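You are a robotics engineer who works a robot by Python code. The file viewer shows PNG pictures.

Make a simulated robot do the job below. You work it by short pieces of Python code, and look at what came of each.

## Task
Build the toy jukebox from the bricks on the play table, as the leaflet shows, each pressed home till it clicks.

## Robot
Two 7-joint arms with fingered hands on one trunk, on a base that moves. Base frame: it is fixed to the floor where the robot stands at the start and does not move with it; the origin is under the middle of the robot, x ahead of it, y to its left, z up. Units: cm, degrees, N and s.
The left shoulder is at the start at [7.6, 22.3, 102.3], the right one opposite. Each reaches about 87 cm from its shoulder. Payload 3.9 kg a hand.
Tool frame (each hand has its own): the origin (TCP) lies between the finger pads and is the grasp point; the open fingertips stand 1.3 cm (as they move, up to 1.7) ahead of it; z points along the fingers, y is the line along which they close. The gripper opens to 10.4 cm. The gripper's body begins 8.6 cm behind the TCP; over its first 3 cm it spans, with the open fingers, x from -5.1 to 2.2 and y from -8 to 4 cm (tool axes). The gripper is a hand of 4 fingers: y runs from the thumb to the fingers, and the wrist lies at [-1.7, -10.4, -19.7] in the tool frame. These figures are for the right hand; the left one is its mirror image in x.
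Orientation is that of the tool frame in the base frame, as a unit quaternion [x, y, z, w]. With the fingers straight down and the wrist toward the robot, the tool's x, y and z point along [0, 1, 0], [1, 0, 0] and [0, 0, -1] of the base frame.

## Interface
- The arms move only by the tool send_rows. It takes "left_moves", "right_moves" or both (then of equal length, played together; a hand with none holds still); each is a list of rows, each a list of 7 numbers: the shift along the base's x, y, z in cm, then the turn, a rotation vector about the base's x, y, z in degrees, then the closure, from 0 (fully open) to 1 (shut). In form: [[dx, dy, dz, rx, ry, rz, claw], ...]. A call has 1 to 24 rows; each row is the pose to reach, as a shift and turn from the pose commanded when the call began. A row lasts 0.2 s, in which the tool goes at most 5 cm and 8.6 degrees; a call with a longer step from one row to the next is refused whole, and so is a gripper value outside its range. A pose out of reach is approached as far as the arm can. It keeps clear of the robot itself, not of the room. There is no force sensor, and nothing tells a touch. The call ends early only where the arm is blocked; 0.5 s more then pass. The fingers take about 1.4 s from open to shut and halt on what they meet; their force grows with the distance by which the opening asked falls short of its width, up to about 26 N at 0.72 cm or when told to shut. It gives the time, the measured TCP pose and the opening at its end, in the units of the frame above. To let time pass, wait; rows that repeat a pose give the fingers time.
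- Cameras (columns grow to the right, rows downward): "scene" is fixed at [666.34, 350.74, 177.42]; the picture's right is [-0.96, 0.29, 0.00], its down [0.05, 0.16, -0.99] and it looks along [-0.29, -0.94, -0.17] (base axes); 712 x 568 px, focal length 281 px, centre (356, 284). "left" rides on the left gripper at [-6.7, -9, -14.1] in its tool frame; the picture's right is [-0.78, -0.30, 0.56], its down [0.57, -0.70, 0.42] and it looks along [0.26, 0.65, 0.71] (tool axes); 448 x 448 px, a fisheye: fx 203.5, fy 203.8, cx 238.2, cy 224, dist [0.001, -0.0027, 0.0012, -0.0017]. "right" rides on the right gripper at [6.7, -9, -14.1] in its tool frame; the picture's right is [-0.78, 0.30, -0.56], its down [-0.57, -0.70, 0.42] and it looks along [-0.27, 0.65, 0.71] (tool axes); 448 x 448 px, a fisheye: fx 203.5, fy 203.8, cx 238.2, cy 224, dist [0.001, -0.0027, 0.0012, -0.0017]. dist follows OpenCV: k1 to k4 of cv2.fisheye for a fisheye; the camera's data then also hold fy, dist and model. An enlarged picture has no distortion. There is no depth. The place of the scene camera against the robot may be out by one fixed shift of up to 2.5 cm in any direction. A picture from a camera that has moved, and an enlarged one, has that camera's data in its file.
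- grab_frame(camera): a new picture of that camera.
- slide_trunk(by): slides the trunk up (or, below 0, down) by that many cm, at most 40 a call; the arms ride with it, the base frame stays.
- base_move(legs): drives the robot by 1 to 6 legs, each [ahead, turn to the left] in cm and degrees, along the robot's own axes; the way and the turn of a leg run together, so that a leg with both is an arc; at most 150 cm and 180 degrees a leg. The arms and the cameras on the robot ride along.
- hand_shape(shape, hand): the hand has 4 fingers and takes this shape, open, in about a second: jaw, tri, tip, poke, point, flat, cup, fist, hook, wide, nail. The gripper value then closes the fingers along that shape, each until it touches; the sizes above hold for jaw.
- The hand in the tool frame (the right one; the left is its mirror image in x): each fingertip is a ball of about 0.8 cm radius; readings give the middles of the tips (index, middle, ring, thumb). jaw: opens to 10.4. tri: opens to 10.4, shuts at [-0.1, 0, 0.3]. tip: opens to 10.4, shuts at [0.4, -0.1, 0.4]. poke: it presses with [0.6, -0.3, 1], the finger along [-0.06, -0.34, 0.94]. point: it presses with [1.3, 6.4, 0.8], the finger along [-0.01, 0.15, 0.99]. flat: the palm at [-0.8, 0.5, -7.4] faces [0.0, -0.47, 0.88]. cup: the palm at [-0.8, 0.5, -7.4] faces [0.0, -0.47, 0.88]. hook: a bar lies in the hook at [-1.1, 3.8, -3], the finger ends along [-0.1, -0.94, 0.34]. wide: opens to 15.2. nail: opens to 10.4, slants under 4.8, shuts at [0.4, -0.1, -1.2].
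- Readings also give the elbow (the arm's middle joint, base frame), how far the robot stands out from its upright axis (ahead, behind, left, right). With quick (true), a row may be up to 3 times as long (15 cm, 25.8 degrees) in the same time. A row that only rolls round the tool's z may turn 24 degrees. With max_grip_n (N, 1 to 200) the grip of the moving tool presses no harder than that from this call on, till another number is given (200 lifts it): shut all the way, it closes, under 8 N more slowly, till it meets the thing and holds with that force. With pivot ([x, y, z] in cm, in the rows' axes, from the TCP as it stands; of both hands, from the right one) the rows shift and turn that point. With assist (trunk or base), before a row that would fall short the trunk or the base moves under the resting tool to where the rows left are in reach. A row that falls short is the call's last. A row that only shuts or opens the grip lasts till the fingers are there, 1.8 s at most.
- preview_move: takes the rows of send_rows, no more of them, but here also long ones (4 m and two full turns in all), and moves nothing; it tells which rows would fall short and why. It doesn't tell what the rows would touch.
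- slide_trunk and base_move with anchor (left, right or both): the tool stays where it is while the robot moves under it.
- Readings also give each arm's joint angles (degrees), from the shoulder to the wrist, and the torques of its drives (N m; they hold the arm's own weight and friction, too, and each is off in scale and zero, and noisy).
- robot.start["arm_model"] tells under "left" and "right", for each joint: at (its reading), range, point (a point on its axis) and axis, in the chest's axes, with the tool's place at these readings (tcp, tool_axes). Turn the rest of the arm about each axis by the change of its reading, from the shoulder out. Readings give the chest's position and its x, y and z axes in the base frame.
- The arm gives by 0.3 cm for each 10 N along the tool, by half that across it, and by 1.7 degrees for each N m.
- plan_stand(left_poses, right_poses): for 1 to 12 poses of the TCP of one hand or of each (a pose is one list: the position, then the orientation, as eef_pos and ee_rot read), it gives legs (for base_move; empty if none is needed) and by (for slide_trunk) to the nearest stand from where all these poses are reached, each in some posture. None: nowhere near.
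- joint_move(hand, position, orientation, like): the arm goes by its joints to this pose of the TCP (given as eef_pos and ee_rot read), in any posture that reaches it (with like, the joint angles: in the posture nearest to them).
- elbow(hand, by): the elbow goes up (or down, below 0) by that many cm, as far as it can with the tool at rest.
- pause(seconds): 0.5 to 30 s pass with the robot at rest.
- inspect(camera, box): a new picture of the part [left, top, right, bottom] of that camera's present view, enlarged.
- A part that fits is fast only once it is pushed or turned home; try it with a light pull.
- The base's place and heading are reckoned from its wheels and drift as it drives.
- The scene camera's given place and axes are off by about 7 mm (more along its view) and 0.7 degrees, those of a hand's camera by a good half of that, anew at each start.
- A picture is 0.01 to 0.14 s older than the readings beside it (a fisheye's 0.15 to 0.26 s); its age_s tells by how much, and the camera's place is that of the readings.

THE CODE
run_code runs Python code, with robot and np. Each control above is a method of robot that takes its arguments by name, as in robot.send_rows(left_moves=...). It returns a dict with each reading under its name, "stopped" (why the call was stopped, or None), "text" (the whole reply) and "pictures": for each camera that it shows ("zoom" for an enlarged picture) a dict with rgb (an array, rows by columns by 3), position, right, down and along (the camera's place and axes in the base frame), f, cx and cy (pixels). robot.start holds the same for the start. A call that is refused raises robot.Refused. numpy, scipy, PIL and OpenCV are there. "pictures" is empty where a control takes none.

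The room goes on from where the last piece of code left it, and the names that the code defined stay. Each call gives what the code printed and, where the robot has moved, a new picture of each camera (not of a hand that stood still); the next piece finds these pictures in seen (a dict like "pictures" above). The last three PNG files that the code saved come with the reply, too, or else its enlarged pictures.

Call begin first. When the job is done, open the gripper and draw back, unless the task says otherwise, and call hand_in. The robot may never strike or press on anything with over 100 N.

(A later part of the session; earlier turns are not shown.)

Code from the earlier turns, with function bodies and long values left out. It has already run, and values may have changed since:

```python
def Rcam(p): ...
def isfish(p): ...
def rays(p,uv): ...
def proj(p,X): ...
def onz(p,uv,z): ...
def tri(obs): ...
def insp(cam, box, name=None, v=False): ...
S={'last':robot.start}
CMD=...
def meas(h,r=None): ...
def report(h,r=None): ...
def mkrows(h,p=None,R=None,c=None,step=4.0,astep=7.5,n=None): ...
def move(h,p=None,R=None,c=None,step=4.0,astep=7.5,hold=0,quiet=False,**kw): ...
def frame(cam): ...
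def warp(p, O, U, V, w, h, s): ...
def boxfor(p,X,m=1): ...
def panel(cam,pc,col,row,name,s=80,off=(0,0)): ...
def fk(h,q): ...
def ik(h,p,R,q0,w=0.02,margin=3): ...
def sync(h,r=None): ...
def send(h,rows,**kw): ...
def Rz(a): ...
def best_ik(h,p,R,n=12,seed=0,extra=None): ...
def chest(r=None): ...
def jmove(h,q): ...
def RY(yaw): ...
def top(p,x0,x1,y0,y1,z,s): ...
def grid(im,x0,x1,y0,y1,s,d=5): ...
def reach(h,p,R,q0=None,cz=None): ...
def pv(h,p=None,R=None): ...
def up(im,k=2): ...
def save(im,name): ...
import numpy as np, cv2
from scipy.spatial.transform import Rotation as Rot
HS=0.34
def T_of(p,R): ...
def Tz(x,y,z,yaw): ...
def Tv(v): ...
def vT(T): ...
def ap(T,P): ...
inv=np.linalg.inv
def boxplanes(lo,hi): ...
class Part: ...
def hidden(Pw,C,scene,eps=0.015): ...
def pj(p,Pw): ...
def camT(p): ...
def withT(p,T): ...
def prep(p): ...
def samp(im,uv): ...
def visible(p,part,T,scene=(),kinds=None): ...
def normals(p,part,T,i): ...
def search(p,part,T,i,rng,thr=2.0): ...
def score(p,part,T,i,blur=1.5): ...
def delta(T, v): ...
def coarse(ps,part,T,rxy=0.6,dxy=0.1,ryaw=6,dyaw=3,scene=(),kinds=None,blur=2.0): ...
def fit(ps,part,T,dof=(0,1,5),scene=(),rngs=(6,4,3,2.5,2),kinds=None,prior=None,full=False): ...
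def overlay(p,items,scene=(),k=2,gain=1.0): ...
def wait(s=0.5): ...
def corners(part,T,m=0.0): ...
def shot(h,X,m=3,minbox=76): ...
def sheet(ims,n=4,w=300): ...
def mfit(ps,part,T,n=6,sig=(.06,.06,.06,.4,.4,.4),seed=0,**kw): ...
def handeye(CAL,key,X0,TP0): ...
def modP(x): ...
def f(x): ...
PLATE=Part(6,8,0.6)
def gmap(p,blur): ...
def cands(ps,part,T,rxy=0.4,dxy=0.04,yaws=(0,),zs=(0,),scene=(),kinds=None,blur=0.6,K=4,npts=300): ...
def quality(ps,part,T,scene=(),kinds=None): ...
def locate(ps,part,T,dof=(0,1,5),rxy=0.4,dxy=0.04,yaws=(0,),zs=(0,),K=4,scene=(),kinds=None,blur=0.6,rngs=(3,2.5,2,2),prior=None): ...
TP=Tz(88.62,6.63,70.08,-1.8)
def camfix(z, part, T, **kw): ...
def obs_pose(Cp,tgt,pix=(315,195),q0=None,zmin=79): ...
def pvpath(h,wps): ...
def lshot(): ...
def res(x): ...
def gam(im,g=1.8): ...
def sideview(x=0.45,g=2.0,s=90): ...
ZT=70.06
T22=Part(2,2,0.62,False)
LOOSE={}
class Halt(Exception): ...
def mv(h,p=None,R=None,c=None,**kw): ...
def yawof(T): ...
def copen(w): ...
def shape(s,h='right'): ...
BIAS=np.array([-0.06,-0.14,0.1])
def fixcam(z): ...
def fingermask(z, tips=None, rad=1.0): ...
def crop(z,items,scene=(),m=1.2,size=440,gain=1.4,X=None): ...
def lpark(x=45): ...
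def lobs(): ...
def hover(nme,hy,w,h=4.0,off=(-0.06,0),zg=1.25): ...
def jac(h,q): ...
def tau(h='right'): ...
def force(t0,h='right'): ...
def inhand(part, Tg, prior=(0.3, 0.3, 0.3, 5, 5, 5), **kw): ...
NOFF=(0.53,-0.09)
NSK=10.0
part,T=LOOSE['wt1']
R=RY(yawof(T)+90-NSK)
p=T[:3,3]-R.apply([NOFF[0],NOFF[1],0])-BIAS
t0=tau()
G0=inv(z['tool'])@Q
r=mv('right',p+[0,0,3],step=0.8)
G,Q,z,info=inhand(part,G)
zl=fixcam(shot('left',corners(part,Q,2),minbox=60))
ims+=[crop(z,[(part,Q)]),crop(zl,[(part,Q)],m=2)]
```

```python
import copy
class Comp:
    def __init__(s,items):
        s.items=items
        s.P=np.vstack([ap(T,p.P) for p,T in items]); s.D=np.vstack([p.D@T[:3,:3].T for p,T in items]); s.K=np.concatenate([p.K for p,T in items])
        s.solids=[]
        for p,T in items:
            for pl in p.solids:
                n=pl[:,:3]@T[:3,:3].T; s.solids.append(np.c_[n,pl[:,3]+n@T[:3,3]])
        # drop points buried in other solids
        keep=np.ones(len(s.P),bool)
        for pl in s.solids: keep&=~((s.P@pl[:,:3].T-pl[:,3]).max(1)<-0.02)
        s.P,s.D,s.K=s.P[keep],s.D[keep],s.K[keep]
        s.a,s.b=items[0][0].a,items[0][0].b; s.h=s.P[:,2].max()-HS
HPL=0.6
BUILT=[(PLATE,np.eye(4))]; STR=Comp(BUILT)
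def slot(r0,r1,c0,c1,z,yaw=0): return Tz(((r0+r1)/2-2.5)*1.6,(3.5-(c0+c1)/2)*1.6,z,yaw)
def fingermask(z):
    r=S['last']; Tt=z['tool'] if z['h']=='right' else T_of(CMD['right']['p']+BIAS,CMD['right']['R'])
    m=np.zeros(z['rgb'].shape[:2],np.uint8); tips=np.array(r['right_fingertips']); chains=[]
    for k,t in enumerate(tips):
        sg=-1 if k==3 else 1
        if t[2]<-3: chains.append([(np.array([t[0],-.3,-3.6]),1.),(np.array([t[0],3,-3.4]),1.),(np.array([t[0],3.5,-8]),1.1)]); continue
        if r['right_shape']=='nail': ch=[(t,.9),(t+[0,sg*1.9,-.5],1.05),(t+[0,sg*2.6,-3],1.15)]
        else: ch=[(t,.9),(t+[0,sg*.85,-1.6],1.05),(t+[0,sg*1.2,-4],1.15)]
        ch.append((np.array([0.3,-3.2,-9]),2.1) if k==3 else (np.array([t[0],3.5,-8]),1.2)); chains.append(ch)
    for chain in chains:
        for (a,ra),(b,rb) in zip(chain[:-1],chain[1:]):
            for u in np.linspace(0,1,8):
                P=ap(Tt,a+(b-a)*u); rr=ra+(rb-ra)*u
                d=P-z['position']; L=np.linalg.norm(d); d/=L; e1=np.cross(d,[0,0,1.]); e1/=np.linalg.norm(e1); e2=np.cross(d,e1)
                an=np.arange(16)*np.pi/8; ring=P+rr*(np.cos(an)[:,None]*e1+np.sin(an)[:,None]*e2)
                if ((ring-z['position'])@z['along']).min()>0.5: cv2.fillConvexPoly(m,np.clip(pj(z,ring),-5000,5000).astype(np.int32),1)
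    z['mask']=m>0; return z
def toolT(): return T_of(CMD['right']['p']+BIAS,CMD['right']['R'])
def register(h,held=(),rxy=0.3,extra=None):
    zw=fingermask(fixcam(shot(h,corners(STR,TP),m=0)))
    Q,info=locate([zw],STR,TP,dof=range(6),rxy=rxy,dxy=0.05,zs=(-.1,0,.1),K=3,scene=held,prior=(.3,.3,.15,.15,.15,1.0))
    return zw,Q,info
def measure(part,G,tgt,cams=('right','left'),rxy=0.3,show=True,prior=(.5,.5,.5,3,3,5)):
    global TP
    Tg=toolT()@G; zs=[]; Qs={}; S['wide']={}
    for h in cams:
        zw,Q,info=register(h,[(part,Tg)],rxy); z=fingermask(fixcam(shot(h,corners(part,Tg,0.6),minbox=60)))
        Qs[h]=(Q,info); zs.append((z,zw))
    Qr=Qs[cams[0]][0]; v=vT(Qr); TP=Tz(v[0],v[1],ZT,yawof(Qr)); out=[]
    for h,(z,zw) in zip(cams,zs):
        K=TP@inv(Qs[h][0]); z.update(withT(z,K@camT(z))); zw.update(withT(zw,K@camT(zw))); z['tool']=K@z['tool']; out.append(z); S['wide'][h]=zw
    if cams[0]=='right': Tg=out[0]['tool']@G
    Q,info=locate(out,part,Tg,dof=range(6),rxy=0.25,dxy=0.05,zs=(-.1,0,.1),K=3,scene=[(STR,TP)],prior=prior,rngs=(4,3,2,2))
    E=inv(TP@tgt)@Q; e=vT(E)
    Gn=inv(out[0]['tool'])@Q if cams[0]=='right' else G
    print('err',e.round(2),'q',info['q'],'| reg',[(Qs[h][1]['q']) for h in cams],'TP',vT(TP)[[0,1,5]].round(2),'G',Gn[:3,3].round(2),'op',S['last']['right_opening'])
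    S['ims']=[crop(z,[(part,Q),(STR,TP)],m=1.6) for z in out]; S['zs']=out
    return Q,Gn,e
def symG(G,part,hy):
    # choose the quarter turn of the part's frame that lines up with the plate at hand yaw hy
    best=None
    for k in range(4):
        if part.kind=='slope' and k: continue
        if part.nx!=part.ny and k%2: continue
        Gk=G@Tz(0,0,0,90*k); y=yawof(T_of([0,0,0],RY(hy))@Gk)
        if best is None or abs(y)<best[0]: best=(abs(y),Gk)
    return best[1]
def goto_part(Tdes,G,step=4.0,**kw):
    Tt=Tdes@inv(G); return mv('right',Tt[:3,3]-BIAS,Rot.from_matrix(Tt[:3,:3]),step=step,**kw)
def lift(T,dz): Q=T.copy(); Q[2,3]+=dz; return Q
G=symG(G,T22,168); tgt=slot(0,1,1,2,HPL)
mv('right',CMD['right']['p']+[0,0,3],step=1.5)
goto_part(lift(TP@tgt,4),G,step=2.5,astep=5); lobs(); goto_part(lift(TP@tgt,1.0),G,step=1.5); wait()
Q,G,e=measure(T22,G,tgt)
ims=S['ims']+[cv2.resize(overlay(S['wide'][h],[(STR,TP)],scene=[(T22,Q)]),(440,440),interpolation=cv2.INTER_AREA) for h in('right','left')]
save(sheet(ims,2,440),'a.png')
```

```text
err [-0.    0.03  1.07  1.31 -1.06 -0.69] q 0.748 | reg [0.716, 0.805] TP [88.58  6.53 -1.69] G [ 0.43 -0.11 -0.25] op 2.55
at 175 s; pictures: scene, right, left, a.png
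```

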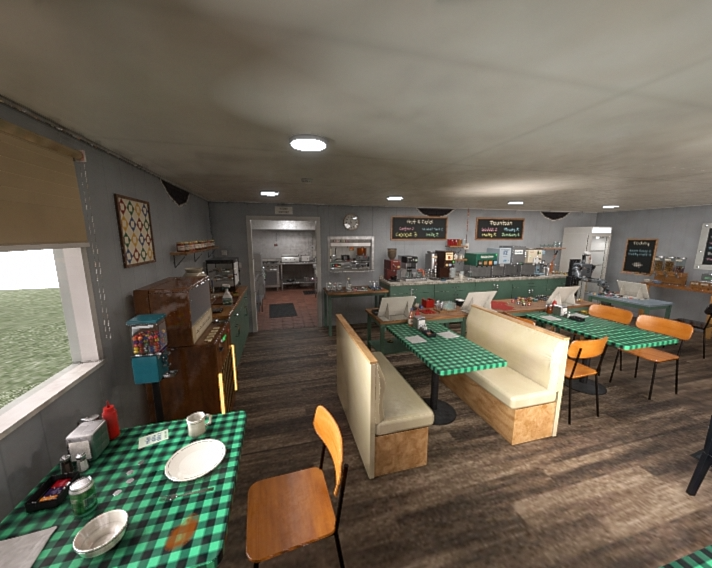

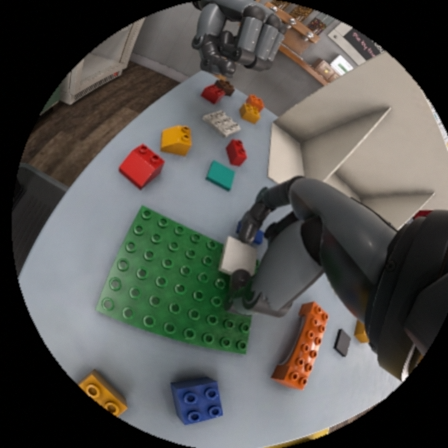

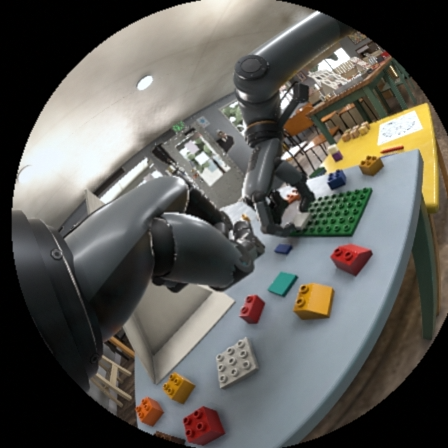

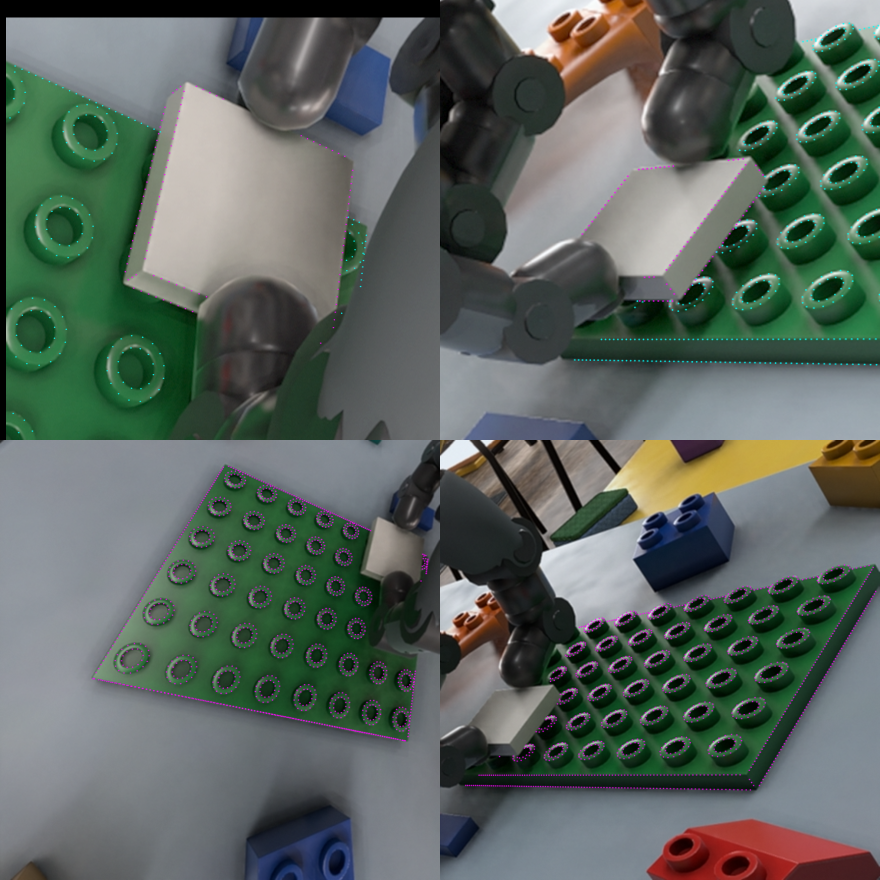

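```python
def correct(Q,Tdes,gain=1.0,step=0.5,rot=True):
    d=np.r_[Tdes[:3,3]-Q[:3,3],Rot.from_matrix(Tdes[:3,:3]@Q[:3,:3].T).as_rotvec(degrees=True)]
    d[[0,1,3,4,5]]*=gain
    if not rot: d[3:]=0
    D=delta(Q,d)@inv(Q); Tt=D@toolT()
    r=mv('right',Tt[:3,3]-BIAS,Rot.from_matrix(Tt[:3,:3]),step=step); wait(); return r
correct(Q,lift(TP@tgt,0.65)); Q,G,e=measure(T22,G,tgt); t0=tau()
correct(Q,lift(TP@tgt,0.5)); Q,G,e=measure(T22,G,tgt); ims=list(S['ims'])
print(force(t0).round(1))
for k in range(2):
    mv('right',CMD['right']['p']+[0,0,-0.15]); wait(); Q,G,e=measure(T22,G,tgt); print(force(t0).round(1))
ims+=S['ims']; save(sheet(ims,2,440),'a.png')
```

```text
err [0.02 0.05 0.68 0.43 0.39 1.88] q 0.853 | reg [0.688, 0.805] TP [88.65  6.57 -1.88] G [ 0.37 -0.13 -0.25] op 2.54
err [ 0.03  0.05  0.43  0.57 -0.02  0.31] q 0.882 | reg [0.704, 0.805] TP [88.54  6.53 -2.59] G [ 0.36 -0.12 -0.24] op 2.54
[ 1.1 -0.4  0.9]
err [-0.02  0.02  0.36  0.31  0.15 -0.07] q 0.841 | reg [0.705, 0.791] TP [88.64  6.52 -2.79] G [ 0.36 -0.11 -0.22] op 2.54
[-0.5  0.4 -2.6]
err [-0.01  0.01  0.36 -0.21  0.26 -0.42] q 0.879 | reg [0.711, 0.791] TP [88.63  6.5  -2.87] G [ 0.4  -0.13 -0.26] op 2.51
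[-0.5  0.2 -4.3]
at 179 s; pictures: scene, right, a.png
```

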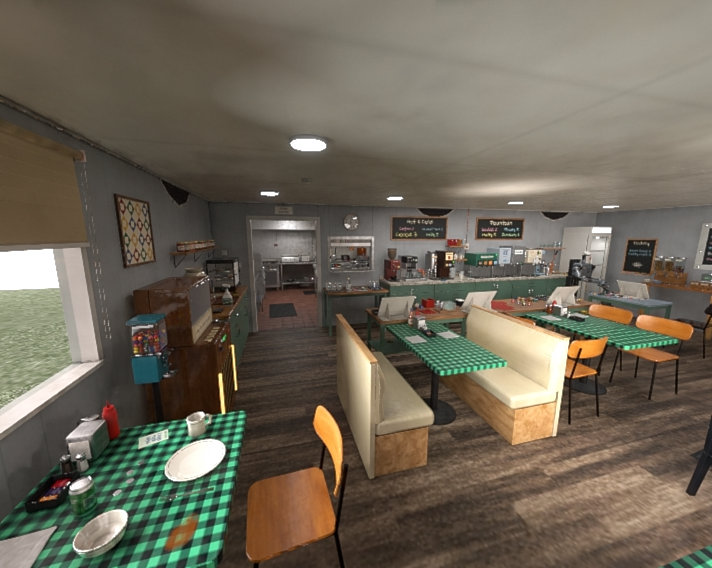

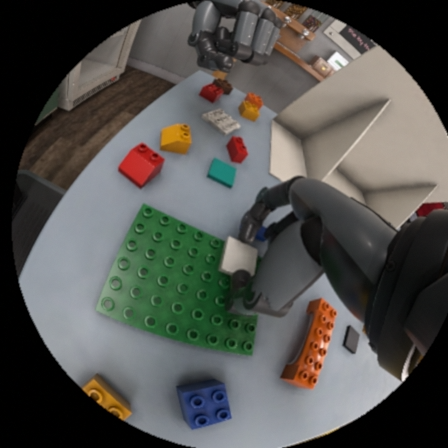

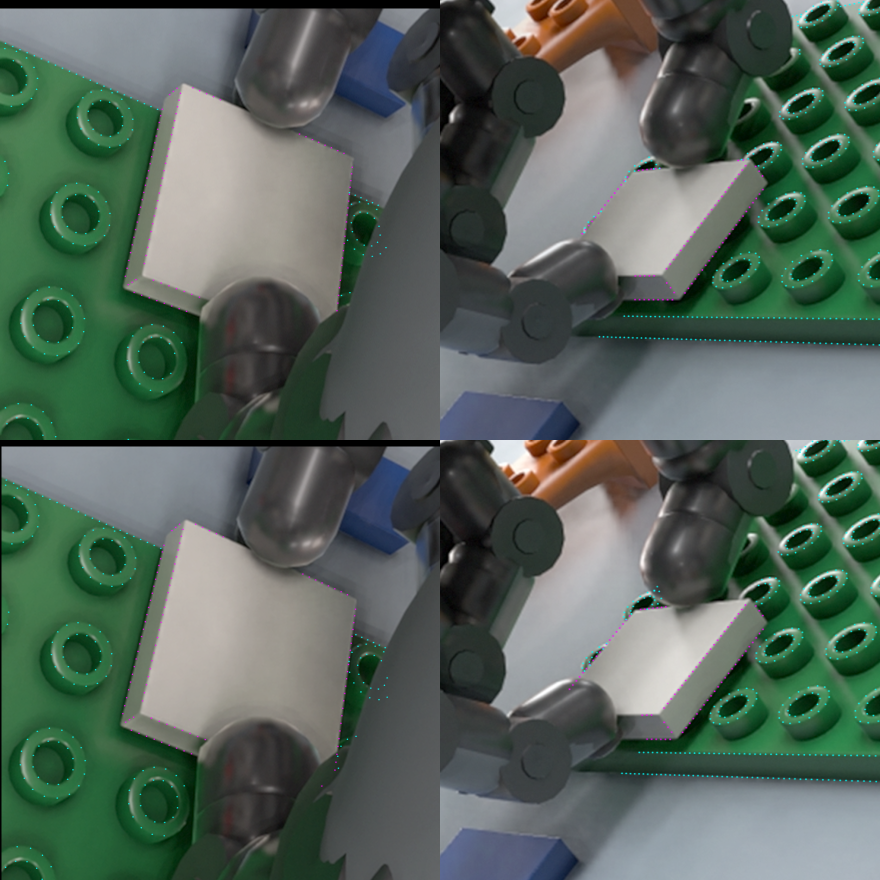

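```python
ims=[]
for k in range(2):
    mv('right',CMD['right']['p']+[0,0,-0.15]); wait(); Q,G,e=measure(T22,G,tgt); print(force(t0).round(1),S['last']['right_eef_pos'],CMD['right']['p']+BIAS,S['last']['right_fingertips'][0],S['last']['right_fingertips'][3])
    ims+=S['ims']
save(sheet(ims,2,440),'a.png')
```

```text
err [-0.01  0.01  0.34 -0.46  0.32 -0.43] q 0.874 | reg [0.712, 0.786] TP [88.48  6.57 -2.76] G [ 0.42 -0.13 -0.27] op 2.56
[-1.6  0.5 -6.2] [85.62, 10.29, 70.76] [85.517 10.258 70.375] [0.99, 1.92, -1.22] [-0.01, -2.31, -1.27]
err [-0.01  0.01  0.33 -0.18  0.57 -0.42] q 0.861 | reg [0.652, 0.737] TP [88.61  6.46 -2.77] G [ 0.41 -0.13 -0.3 ] op 2.61
[-2.3 -0.3 -8.9] [85.62, 10.29, 70.71] [85.517 10.258 70.225] [0.99, 1.92, -1.22] [-0.01, -2.31, -1.27]
at 181 s; pictures: scene, a.png
```

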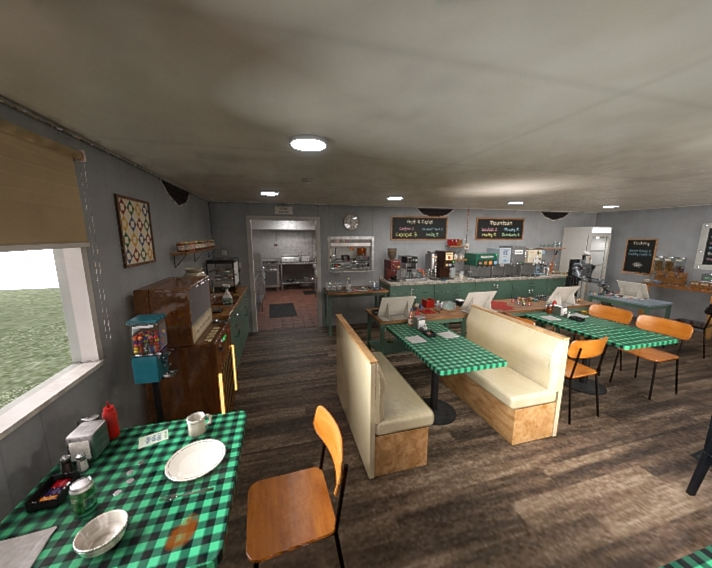

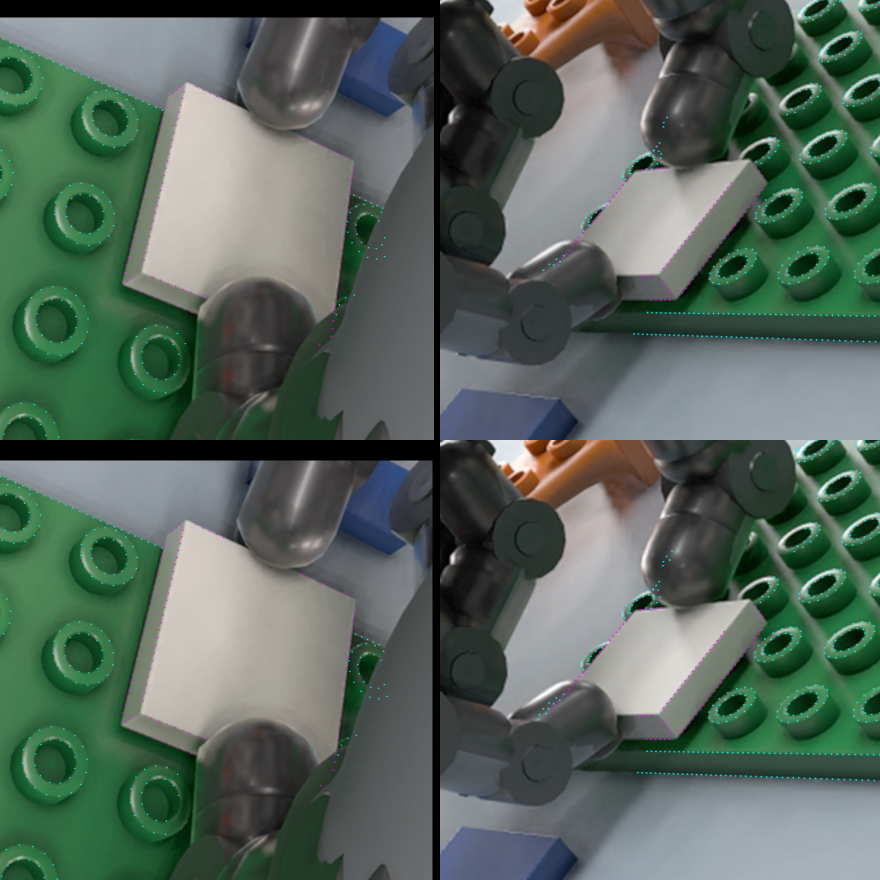

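```python
mv('right',CMD['right']['p']+[0,0,0.45]); mv('right',c=copen(3.9)); mv('right',CMD['right']['p']+[0,0,4],step=1.0)
shape('poke'); wait(); print(S['last']['right_fingertips'],S['last']['right_opening'])
def check(part,tgt,dz=0.0,cams=('right','left'),prior=(.3,.3,.5,4,4,4),zs=(-.3,-.15,0,.15,.3)):
    global TP
    Tg=lift(TP@tgt,dz); out=[]; Qs={}
    for h in cams:
        zw,Q,info=register(h,[(part,Tg)]); z=fingermask(fixcam(shot(h,corners(part,Tg,0.6),minbox=60))); Qs[h]=(Q,info,z,zw)
    Qr=Qs[cams[0]][0]; v=vT(Qr); TP=Tz(v[0],v[1],ZT,yawof(Qr))
    for h in cams:
        Q,info,z,zw=Qs[h]; K=TP@inv(Q); z.update(withT(z,K@camT(z))); zw.update(withT(zw,K@camT(zw))); z['tool']=K@z['tool']; out.append(z); S['wide'][h]=zw
    Q,info=locate(out,part,lift(TP@tgt,dz),dof=range(6),rxy=0.15,dxy=0.05,zs=zs,K=4,scene=[(STR,TP)],prior=prior,rngs=(4,3,2,2))
    e=vT(inv(TP@tgt)@Q); print('check',e.round(2),'q',info['q'],'| reg',[(Qs[h][1]['q']) for h in cams],'TP',vT(TP)[[0,1,5]].round(2))
    S['ims']=[crop(z,[(part,Q),(STR,TP)],m=1.6) for z in out]; S['zs']=out
    return Q,e
Q,e=check(T22,tgt,0.3); save(sheet(S['ims'],2,440),'a.png')
```

```text
[[0.65, -0.81, -0.01], [-1.05, -0.29, -4.59], [-3.02, -0.68, -5.38], [1.81, -0.05, -3.46]] 0.0
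check [-0.01  0.    0.31 -0.45  0.55 -0.24] q 0.814 | reg [0.701, 0.779] TP [88.45  6.45 -3.36]
at 186 s; pictures: scene, right, a.png
```

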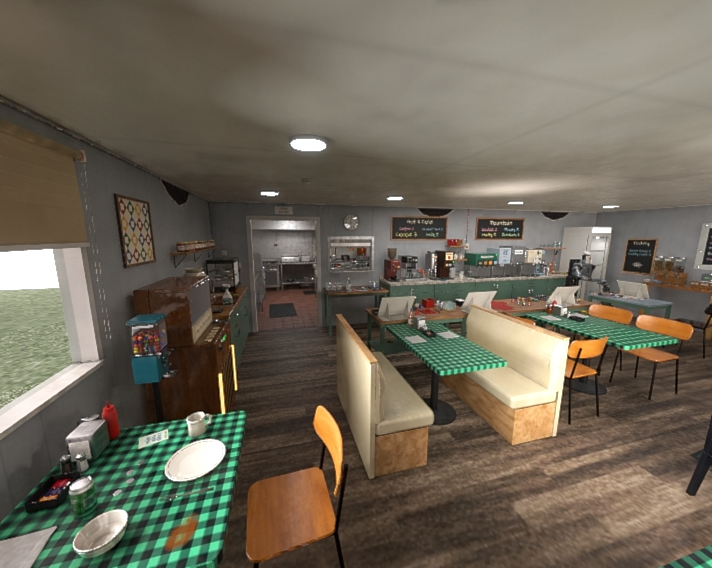

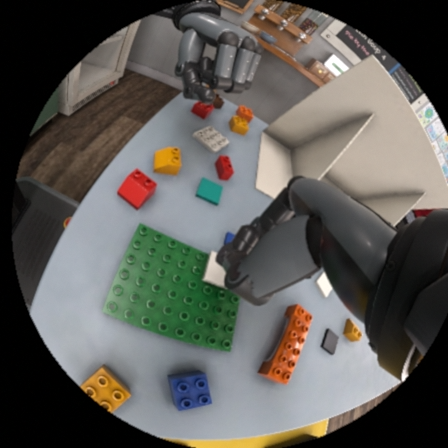

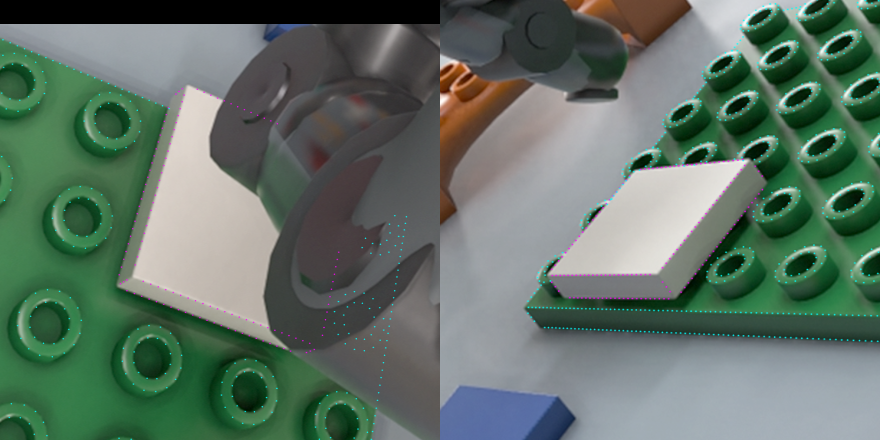

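```python
for c in(0.0,0.5,1.0,0.0):
    r=mv('right',c=c,max_grip_n=200); wait(); print(c,S['last']['right_fingertips'],S['last']['right_opening'])
z=fixcam(shot('left',ap(toolT(),[[0,-3,2],[0,4,2],[0,0,-5]]))); save(gam(up(z['rgb']),1.5),'a.png')
```

```text
0.0 [[0.55, -1.32, -0.31], [-1.05, -0.29, -4.59], [-3.02, -0.68, -5.38], [1.81, -0.05, -3.46]] 0.0
0.5 [[0.59, -1.17, -0.11], [-1.05, -0.29, -4.59], [-3.02, -0.68, -5.38], [1.81, -0.25, -3.46]] 0.0
1.0 [[0.59, -1.17, -0.11], [-1.05, -0.29, -4.59], [-3.02, -0.68, -5.38], [1.81, -0.25, -3.46]] 0.0
0.0 [[0.59, -1.17, -0.11], [-1.05, -0.29, -4.59], [-3.02, -0.68, -5.38], [1.81, -0.25, -3.46]] 0.0
at 200 s; pictures: scene, a.png
```

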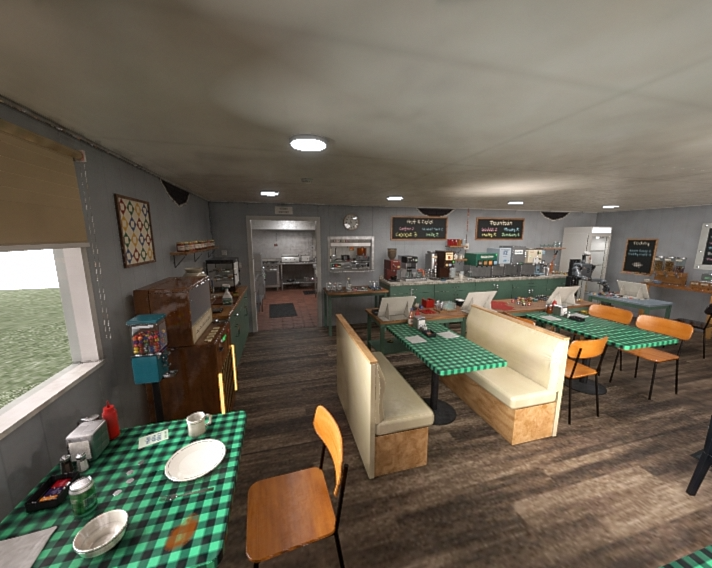

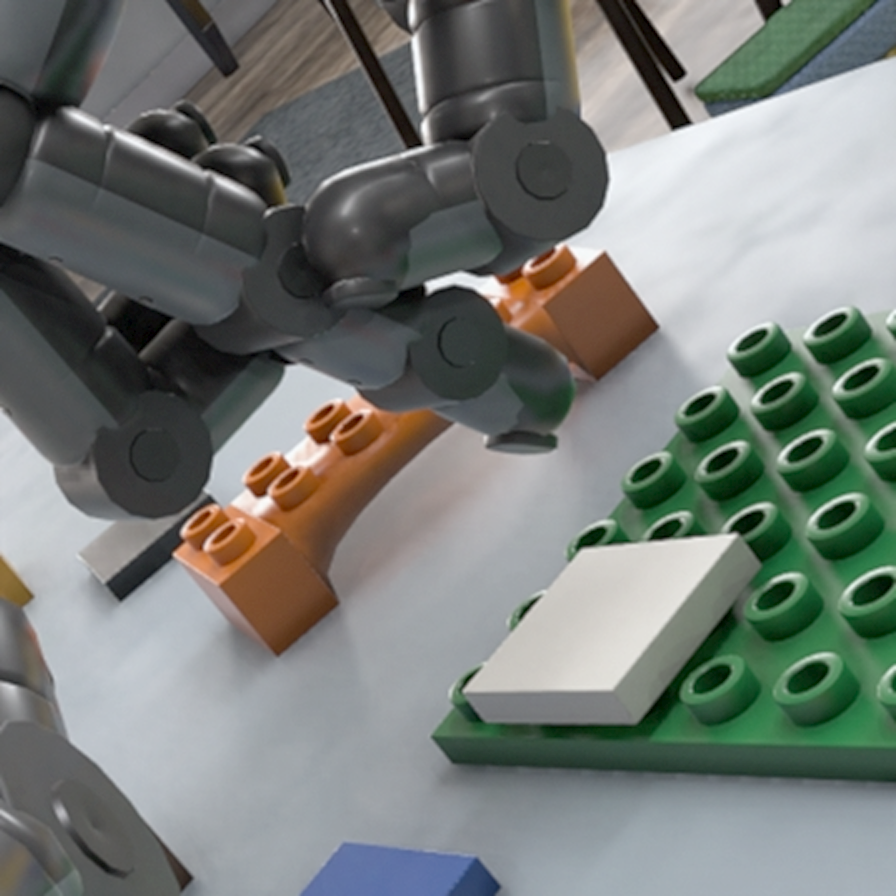

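```python
mv('right',CMD['right']['p']+[0,0,1.5]); shape('jaw'); wait(); print(S['last']['right_fingertips'])
shape('poke'); print(S['last']['right_fingertips']); wait(1); print(S['last']['right_fingertips'])
z=fixcam(shot('left',ap(toolT(),[[0,-3,2],[0,4,2],[0,0,-5]]))); save(gam(up(z['rgb']),1.5),'a.png')
```

```text
[[1.25, 5.49, 0.4], [-1.06, 5.96, 0.42], [-3.47, 6.05, -0.06], [0.07, -6.1, 0.07]]
[[0.61, -0.42, 0.03], [-1.07, -0.3, -3.95], [-3.03, -0.7, -4.78], [1.74, 0.29, -3.28]]
[[0.56, -0.77, 0.03], [-1.08, -0.38, -4.5], [-2.98, -0.77, -5.39], [1.66, 0.1, -3.32]]
at 204 s; pictures: scene, right, a.png
```

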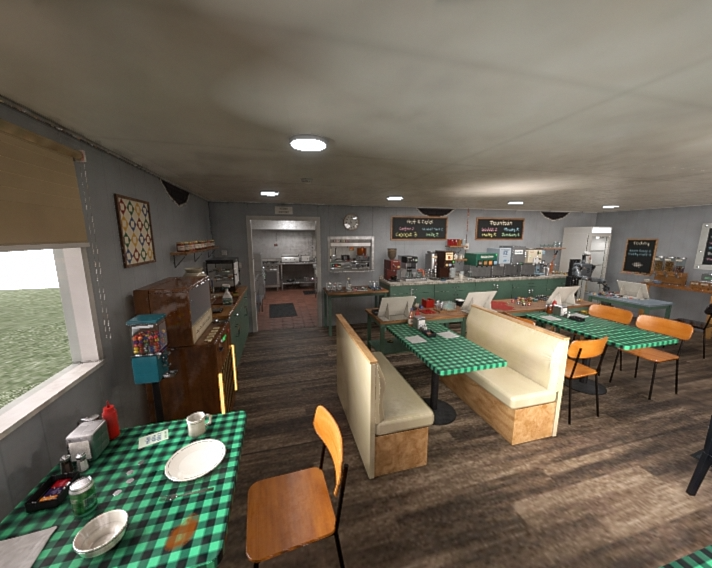

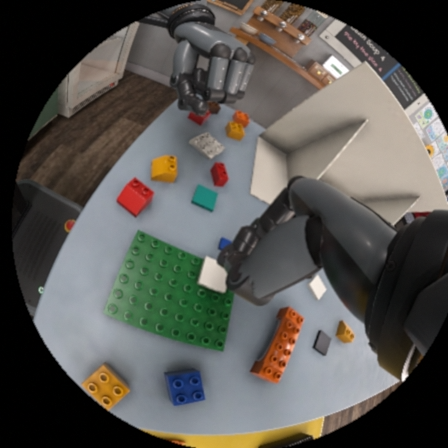

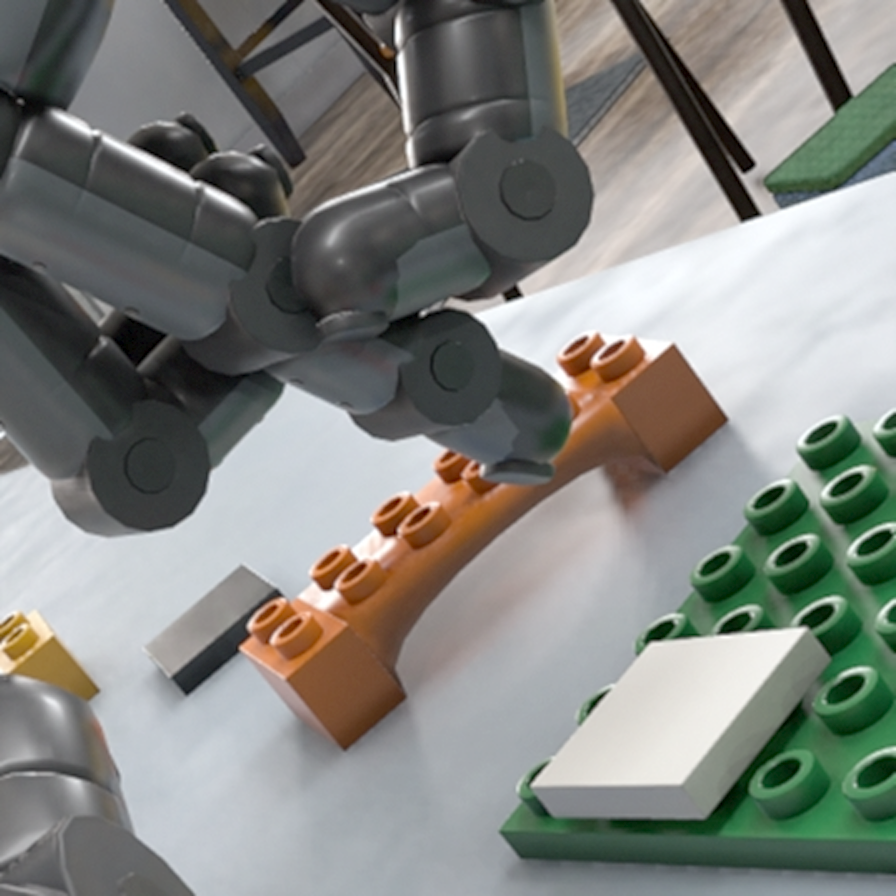

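```python
shape('jaw'); shape('tri'); r=mv('right',c=1.0); wait(); print(S['last']['right_fingertips'])
def press_pose(top,hy,off=(-0.1,0.1),tipz=1.3):
    R=RY(hy); return np.array(top)-R.apply([off[0],off[1],0])+[0,0,tipz]-BIAS,R
topc=ap(TP@tgt,[0,0,0.62]); p,R=press_pose(topc,yawof(TP)+180)
mv('right',p+[0,0,2],R,step=2); mv('right',p+[0,0,0.6],step=0.7); wait(); t0=tau(); ims=[]
for dz in(0.3,0.0,-0.3,-0.6,-0.9):
    r=mv('right',p+[0,0,dz],step=0.3); wait()
    print(dz,'defl',(S['last']['right_eef_pos']-CMD['right']['p']-BIAS).round(2),'F',force(t0).round(1),np.array(S['last']['right_fingertips'])[[0,1,3]].tolist())
    Q,e=check(T22,tgt,0.15,cams=('left',),prior=(.05,.05,.5,2,2,1),zs=(-.15,0,.15)); ims+=S['ims']
    if e[2]<0.08: break
save(sheet(ims,3,400),'a.png')
```

```text
[[0.71, 0.44, 0.46], [-1.17, 0.1, 0.22], [-2.96, -0.65, -6.01], [0.0, -0.27, 0.09]]
0.3 defl [-0.01 -0.08 -0.04] F [0.7 0.3 0.3] [[0.71, 0.44, 0.46], [-1.17, 0.1, 0.22], [0.0, -0.27, 0.09]]
check [ 0.03  0.05  0.3  -0.24  0.39  0.07] q 0.786 | reg [0.779] TP [88.68  6.57 -3.34]
0.0 defl [ 0.02 -0.03  0.1 ] F [-0.6  0.7 -3.3] [[0.71, 0.44, 0.46], [-1.17, 0.1, 0.22], [0.0, -0.27, 0.09]]
check [-0.07 -0.08  0.35  1.69 -1.36  0.11] q 0.765 | reg [0.787] TP [88.71  6.59 -3.34]
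-0.3 defl [-0.19 -0.02  0.39] F [-2.2  2.6 -8.9] [[0.71, 0.44, 0.46], [-1.17, 0.1, 0.22], [0.0, -0.27, 0.09]]
check [-0.11 -0.14  0.35  4.33 -2.8  -0.17] q 0.751 | reg [0.792] TP [88.65  6.51 -3.27]
-0.6 defl [-0.19 -0.02  0.66] F [ -1.5   1.8 -11.9] [[0.71, 0.44, 0.46], [-1.17, 0.1, 0.22], [0.0, -0.27, 0.09]]
check [-0.13 -0.16  0.34  4.72 -2.1  -0.11] q 0.814 | reg [0.786] TP [88.66  6.51 -3.28]
-0.9 defl [-0.19 -0.07  0.77] F [ -2.6   3.6 -16.8] [[0.73, 0.28, 0.41], [-1.17, 0.1, 0.22], [-0.15, -0.3, 0.08]]
check [-0.13 -0.17  0.22  1.85 -0.76 -0.27] q 0.788 | reg [0.788] TP [88.61  6.47 -3.28]
at 219 s; pictures: scene, right, a.png
```

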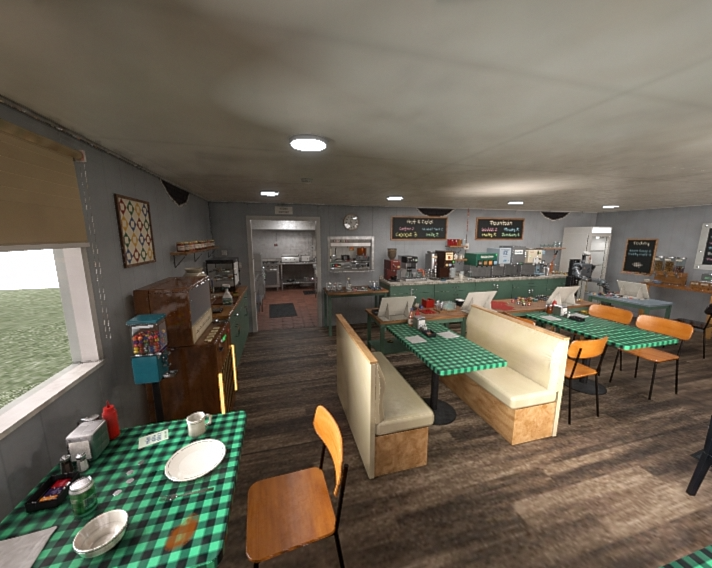

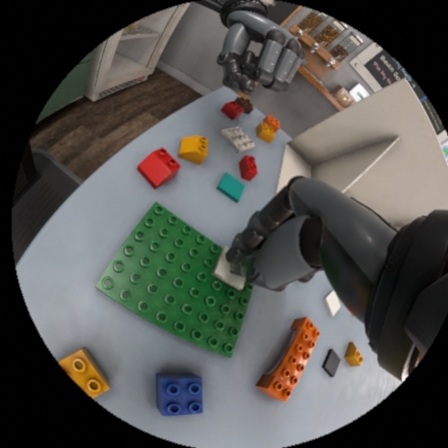

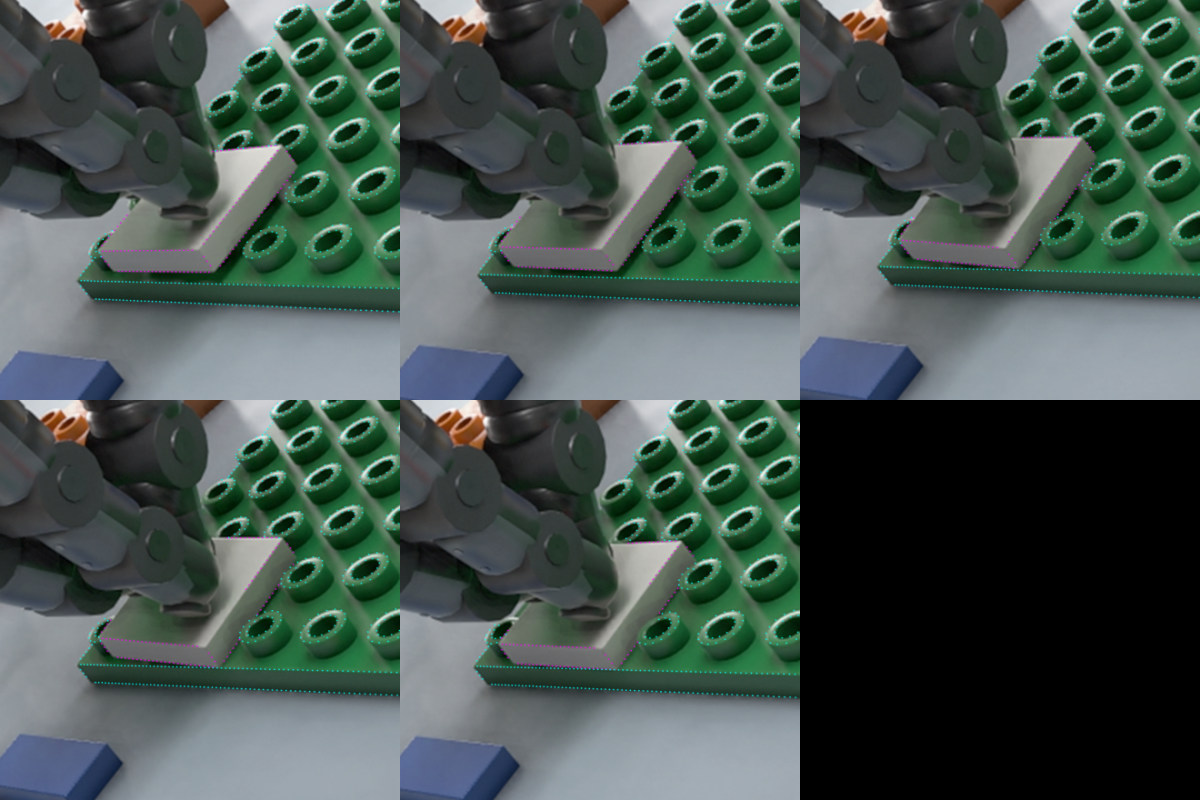

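```python
def seat(part,tgt,dz=0.1,cams=('left',),zs=(-.2,-.1,0,.1,.2)):
    global TP
    Tg=lift(TP@tgt,dz); out=[]; Qs={}
    for h in cams:
        zw,Q,info=register(h,[(part,Tg)]); z=fingermask(fixcam(shot(h,corners(part,Tg,0.6),minbox=60))); Qs[h]=(Q,info,z,zw)
    if cams[0]=='right': Qr=Qs['right'][0]; v=vT(Qr); TP=Tz(v[0],v[1],ZT,yawof(Qr))
    for h in cams:
        Q,info,z,zw=Qs[h]; K=TP@inv(Q); z.update(withT(z,K@camT(z))); out.append(z)
    Q,info=locate(out,part,lift(TP@tgt,dz),dof=(2,3,4),rxy=0.0,dxy=0.05,zs=zs,K=4,scene=[(STR,TP)],prior=(.3,.3,.5,4,4,4),rngs=(4,3,2,2))
    e=vT(inv(TP@tgt)@Q); print('seat z,rx,ry',e[2:5].round(2),'q',info['q'],'| reg',[(Qs[h][1]['q']) for h in cams])
    S['ims']=[crop(z,[(part,Q),(STR,TP)],m=1.6) for z in out]; S['zs']=out
    return Q,e
Q,e=seat(T22,tgt); ims=list(S['ims'])
for dz in(-1.2,-1.5):
    r=mv('right',p+[0,0,dz],step=0.3); wait()
    print(dz,'defl',(S['last']['right_eef_pos']-CMD['right']['p']-BIAS).round(2),'F',force(t0).round(1),np.array(S['last']['right_fingertips'])[[0,1,3]].tolist())
    Q,e=seat(T22,tgt); ims+=S['ims']
    if e[2]<0.03: break
save(sheet(ims,3,440),'a.png')
```

```text
seat z,rx,ry [ 0.1   1.92 -1.24] q 0.672 | reg [0.784]
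-1.2 defl [-0.24 -0.06  1.02] F [ -3.2   4.3 -21. ] [[0.73, 0.28, 0.41], [-1.17, 0.1, 0.22], [-0.15, -0.3, 0.08]]
seat z,rx,ry [ 0.05  1.69 -0.45] q 0.697 | reg [0.78]
-1.5 defl [-0.2   0.05  1.44] F [ -3.3   4.8 -25.1] [[0.73, 0.28, 0.41], [-1.17, 0.1, 0.22], [-0.15, -0.3, 0.08]]
seat z,rx,ry [ 0.06  1.28 -0.45] q 0.813 | reg [0.797]
at 220 s; pictures: scene, a.png
```

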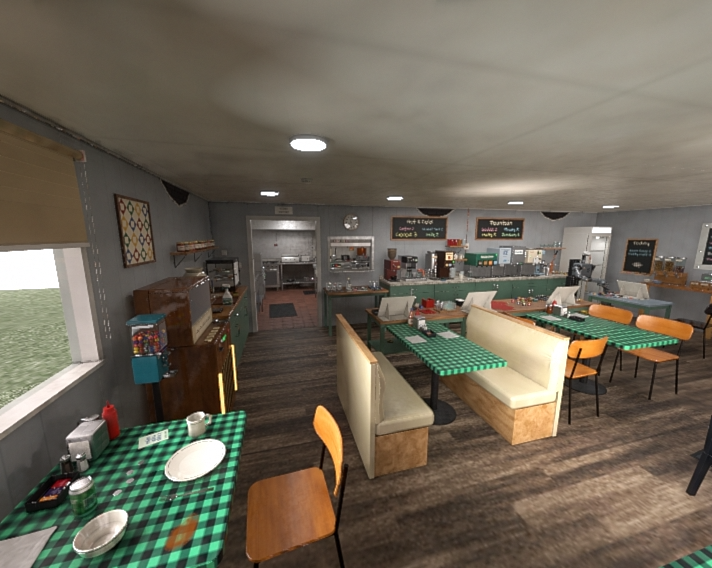

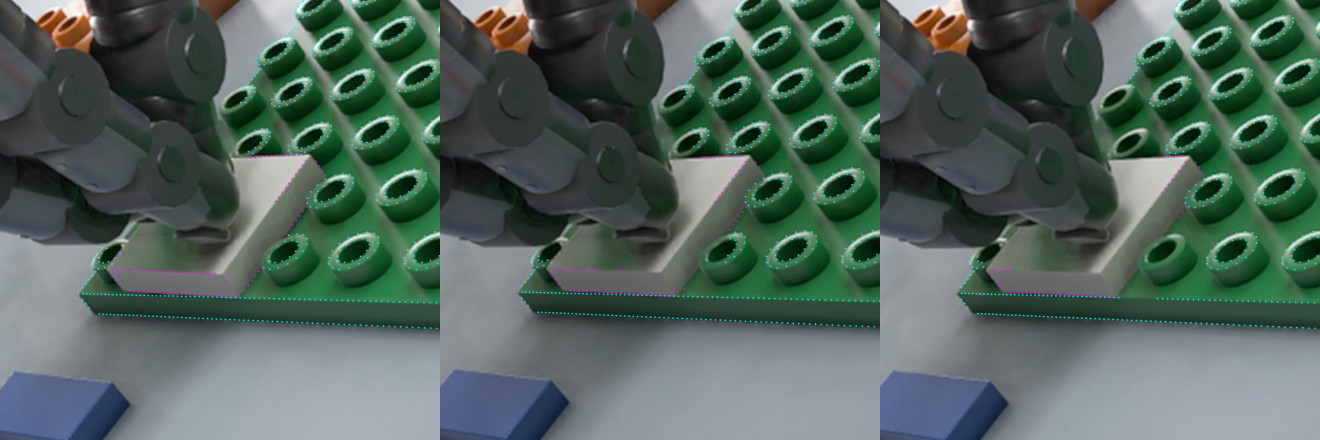

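```python
mv('right',p+[0,0,3],step=0.7); wait(); Q,e=check(T22,tgt,0.05,zs=(-.1,0,.1)); Q,e=seat(T22,tgt,0.05); ims=list(S['ims'])
def press(pt,hy=None,depth=1.4,off=(0.45,0.35),tipz=1.35,up=2.5,v=True):
    hy=yawof(TP)+180 if hy is None else hy
    p,R=press_pose(pt,hy,off,tipz)
    if CMD['right']['p'][2]<p[2]+0.7: mv('right',np.r_[CMD['right']['p'][:2],p[2]+0.8],step=0.7)
    mv('right',np.r_[p[:2],max(p[2]+0.8,CMD['right']['p'][2])],R,step=2); mv('right',p+[0,0,0.5],step=1.0); t0=tau()
    r=mv('right',p+[0,0,-depth],step=0.25,hold=2)
    if v: print('  press defl',(S['last']['right_eef_pos']-CMD['right']['p']-BIAS).round(2),'F',force(t0).round(1))
    mv('right',p+[0,0,0.3],step=0.5); mv('right',p+[0,0,up],step=1.5)
press(ap(TP@tgt,[0,0.7,0.62])); wait()
Q,e=check(T22,tgt,0.05,zs=(-.1,0,.1)); Q,e=seat(T22,tgt,0.05); ims+=S['ims']
save(sheet(ims,2,440),'a.png'); save(gam(up(S['zs'][0]['rgb']),1.4),'b.png')
```

```text
check [-0.02  0.01  0.06  1.36 -0.11 -0.03] q 0.876 | reg [0.758, 0.783] TP [88.53  6.44 -3.34]
seat z,rx,ry [ 0.06  1.17 -0.38] q 0.769 | reg [0.778]
  press defl [-0.23  0.09  1.28] F [ -2.5   2.6 -22. ]
check [-0.02  0.    0.04  0.24 -0.24  0.06] q 0.882 | reg [0.771, 0.787] TP [88.59  6.44 -3.42]
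seat z,rx,ry [ 0.02  0.08 -0.53] q 0.823 | reg [0.791]
at 229 s; pictures: scene, right, a.png, b.png
```

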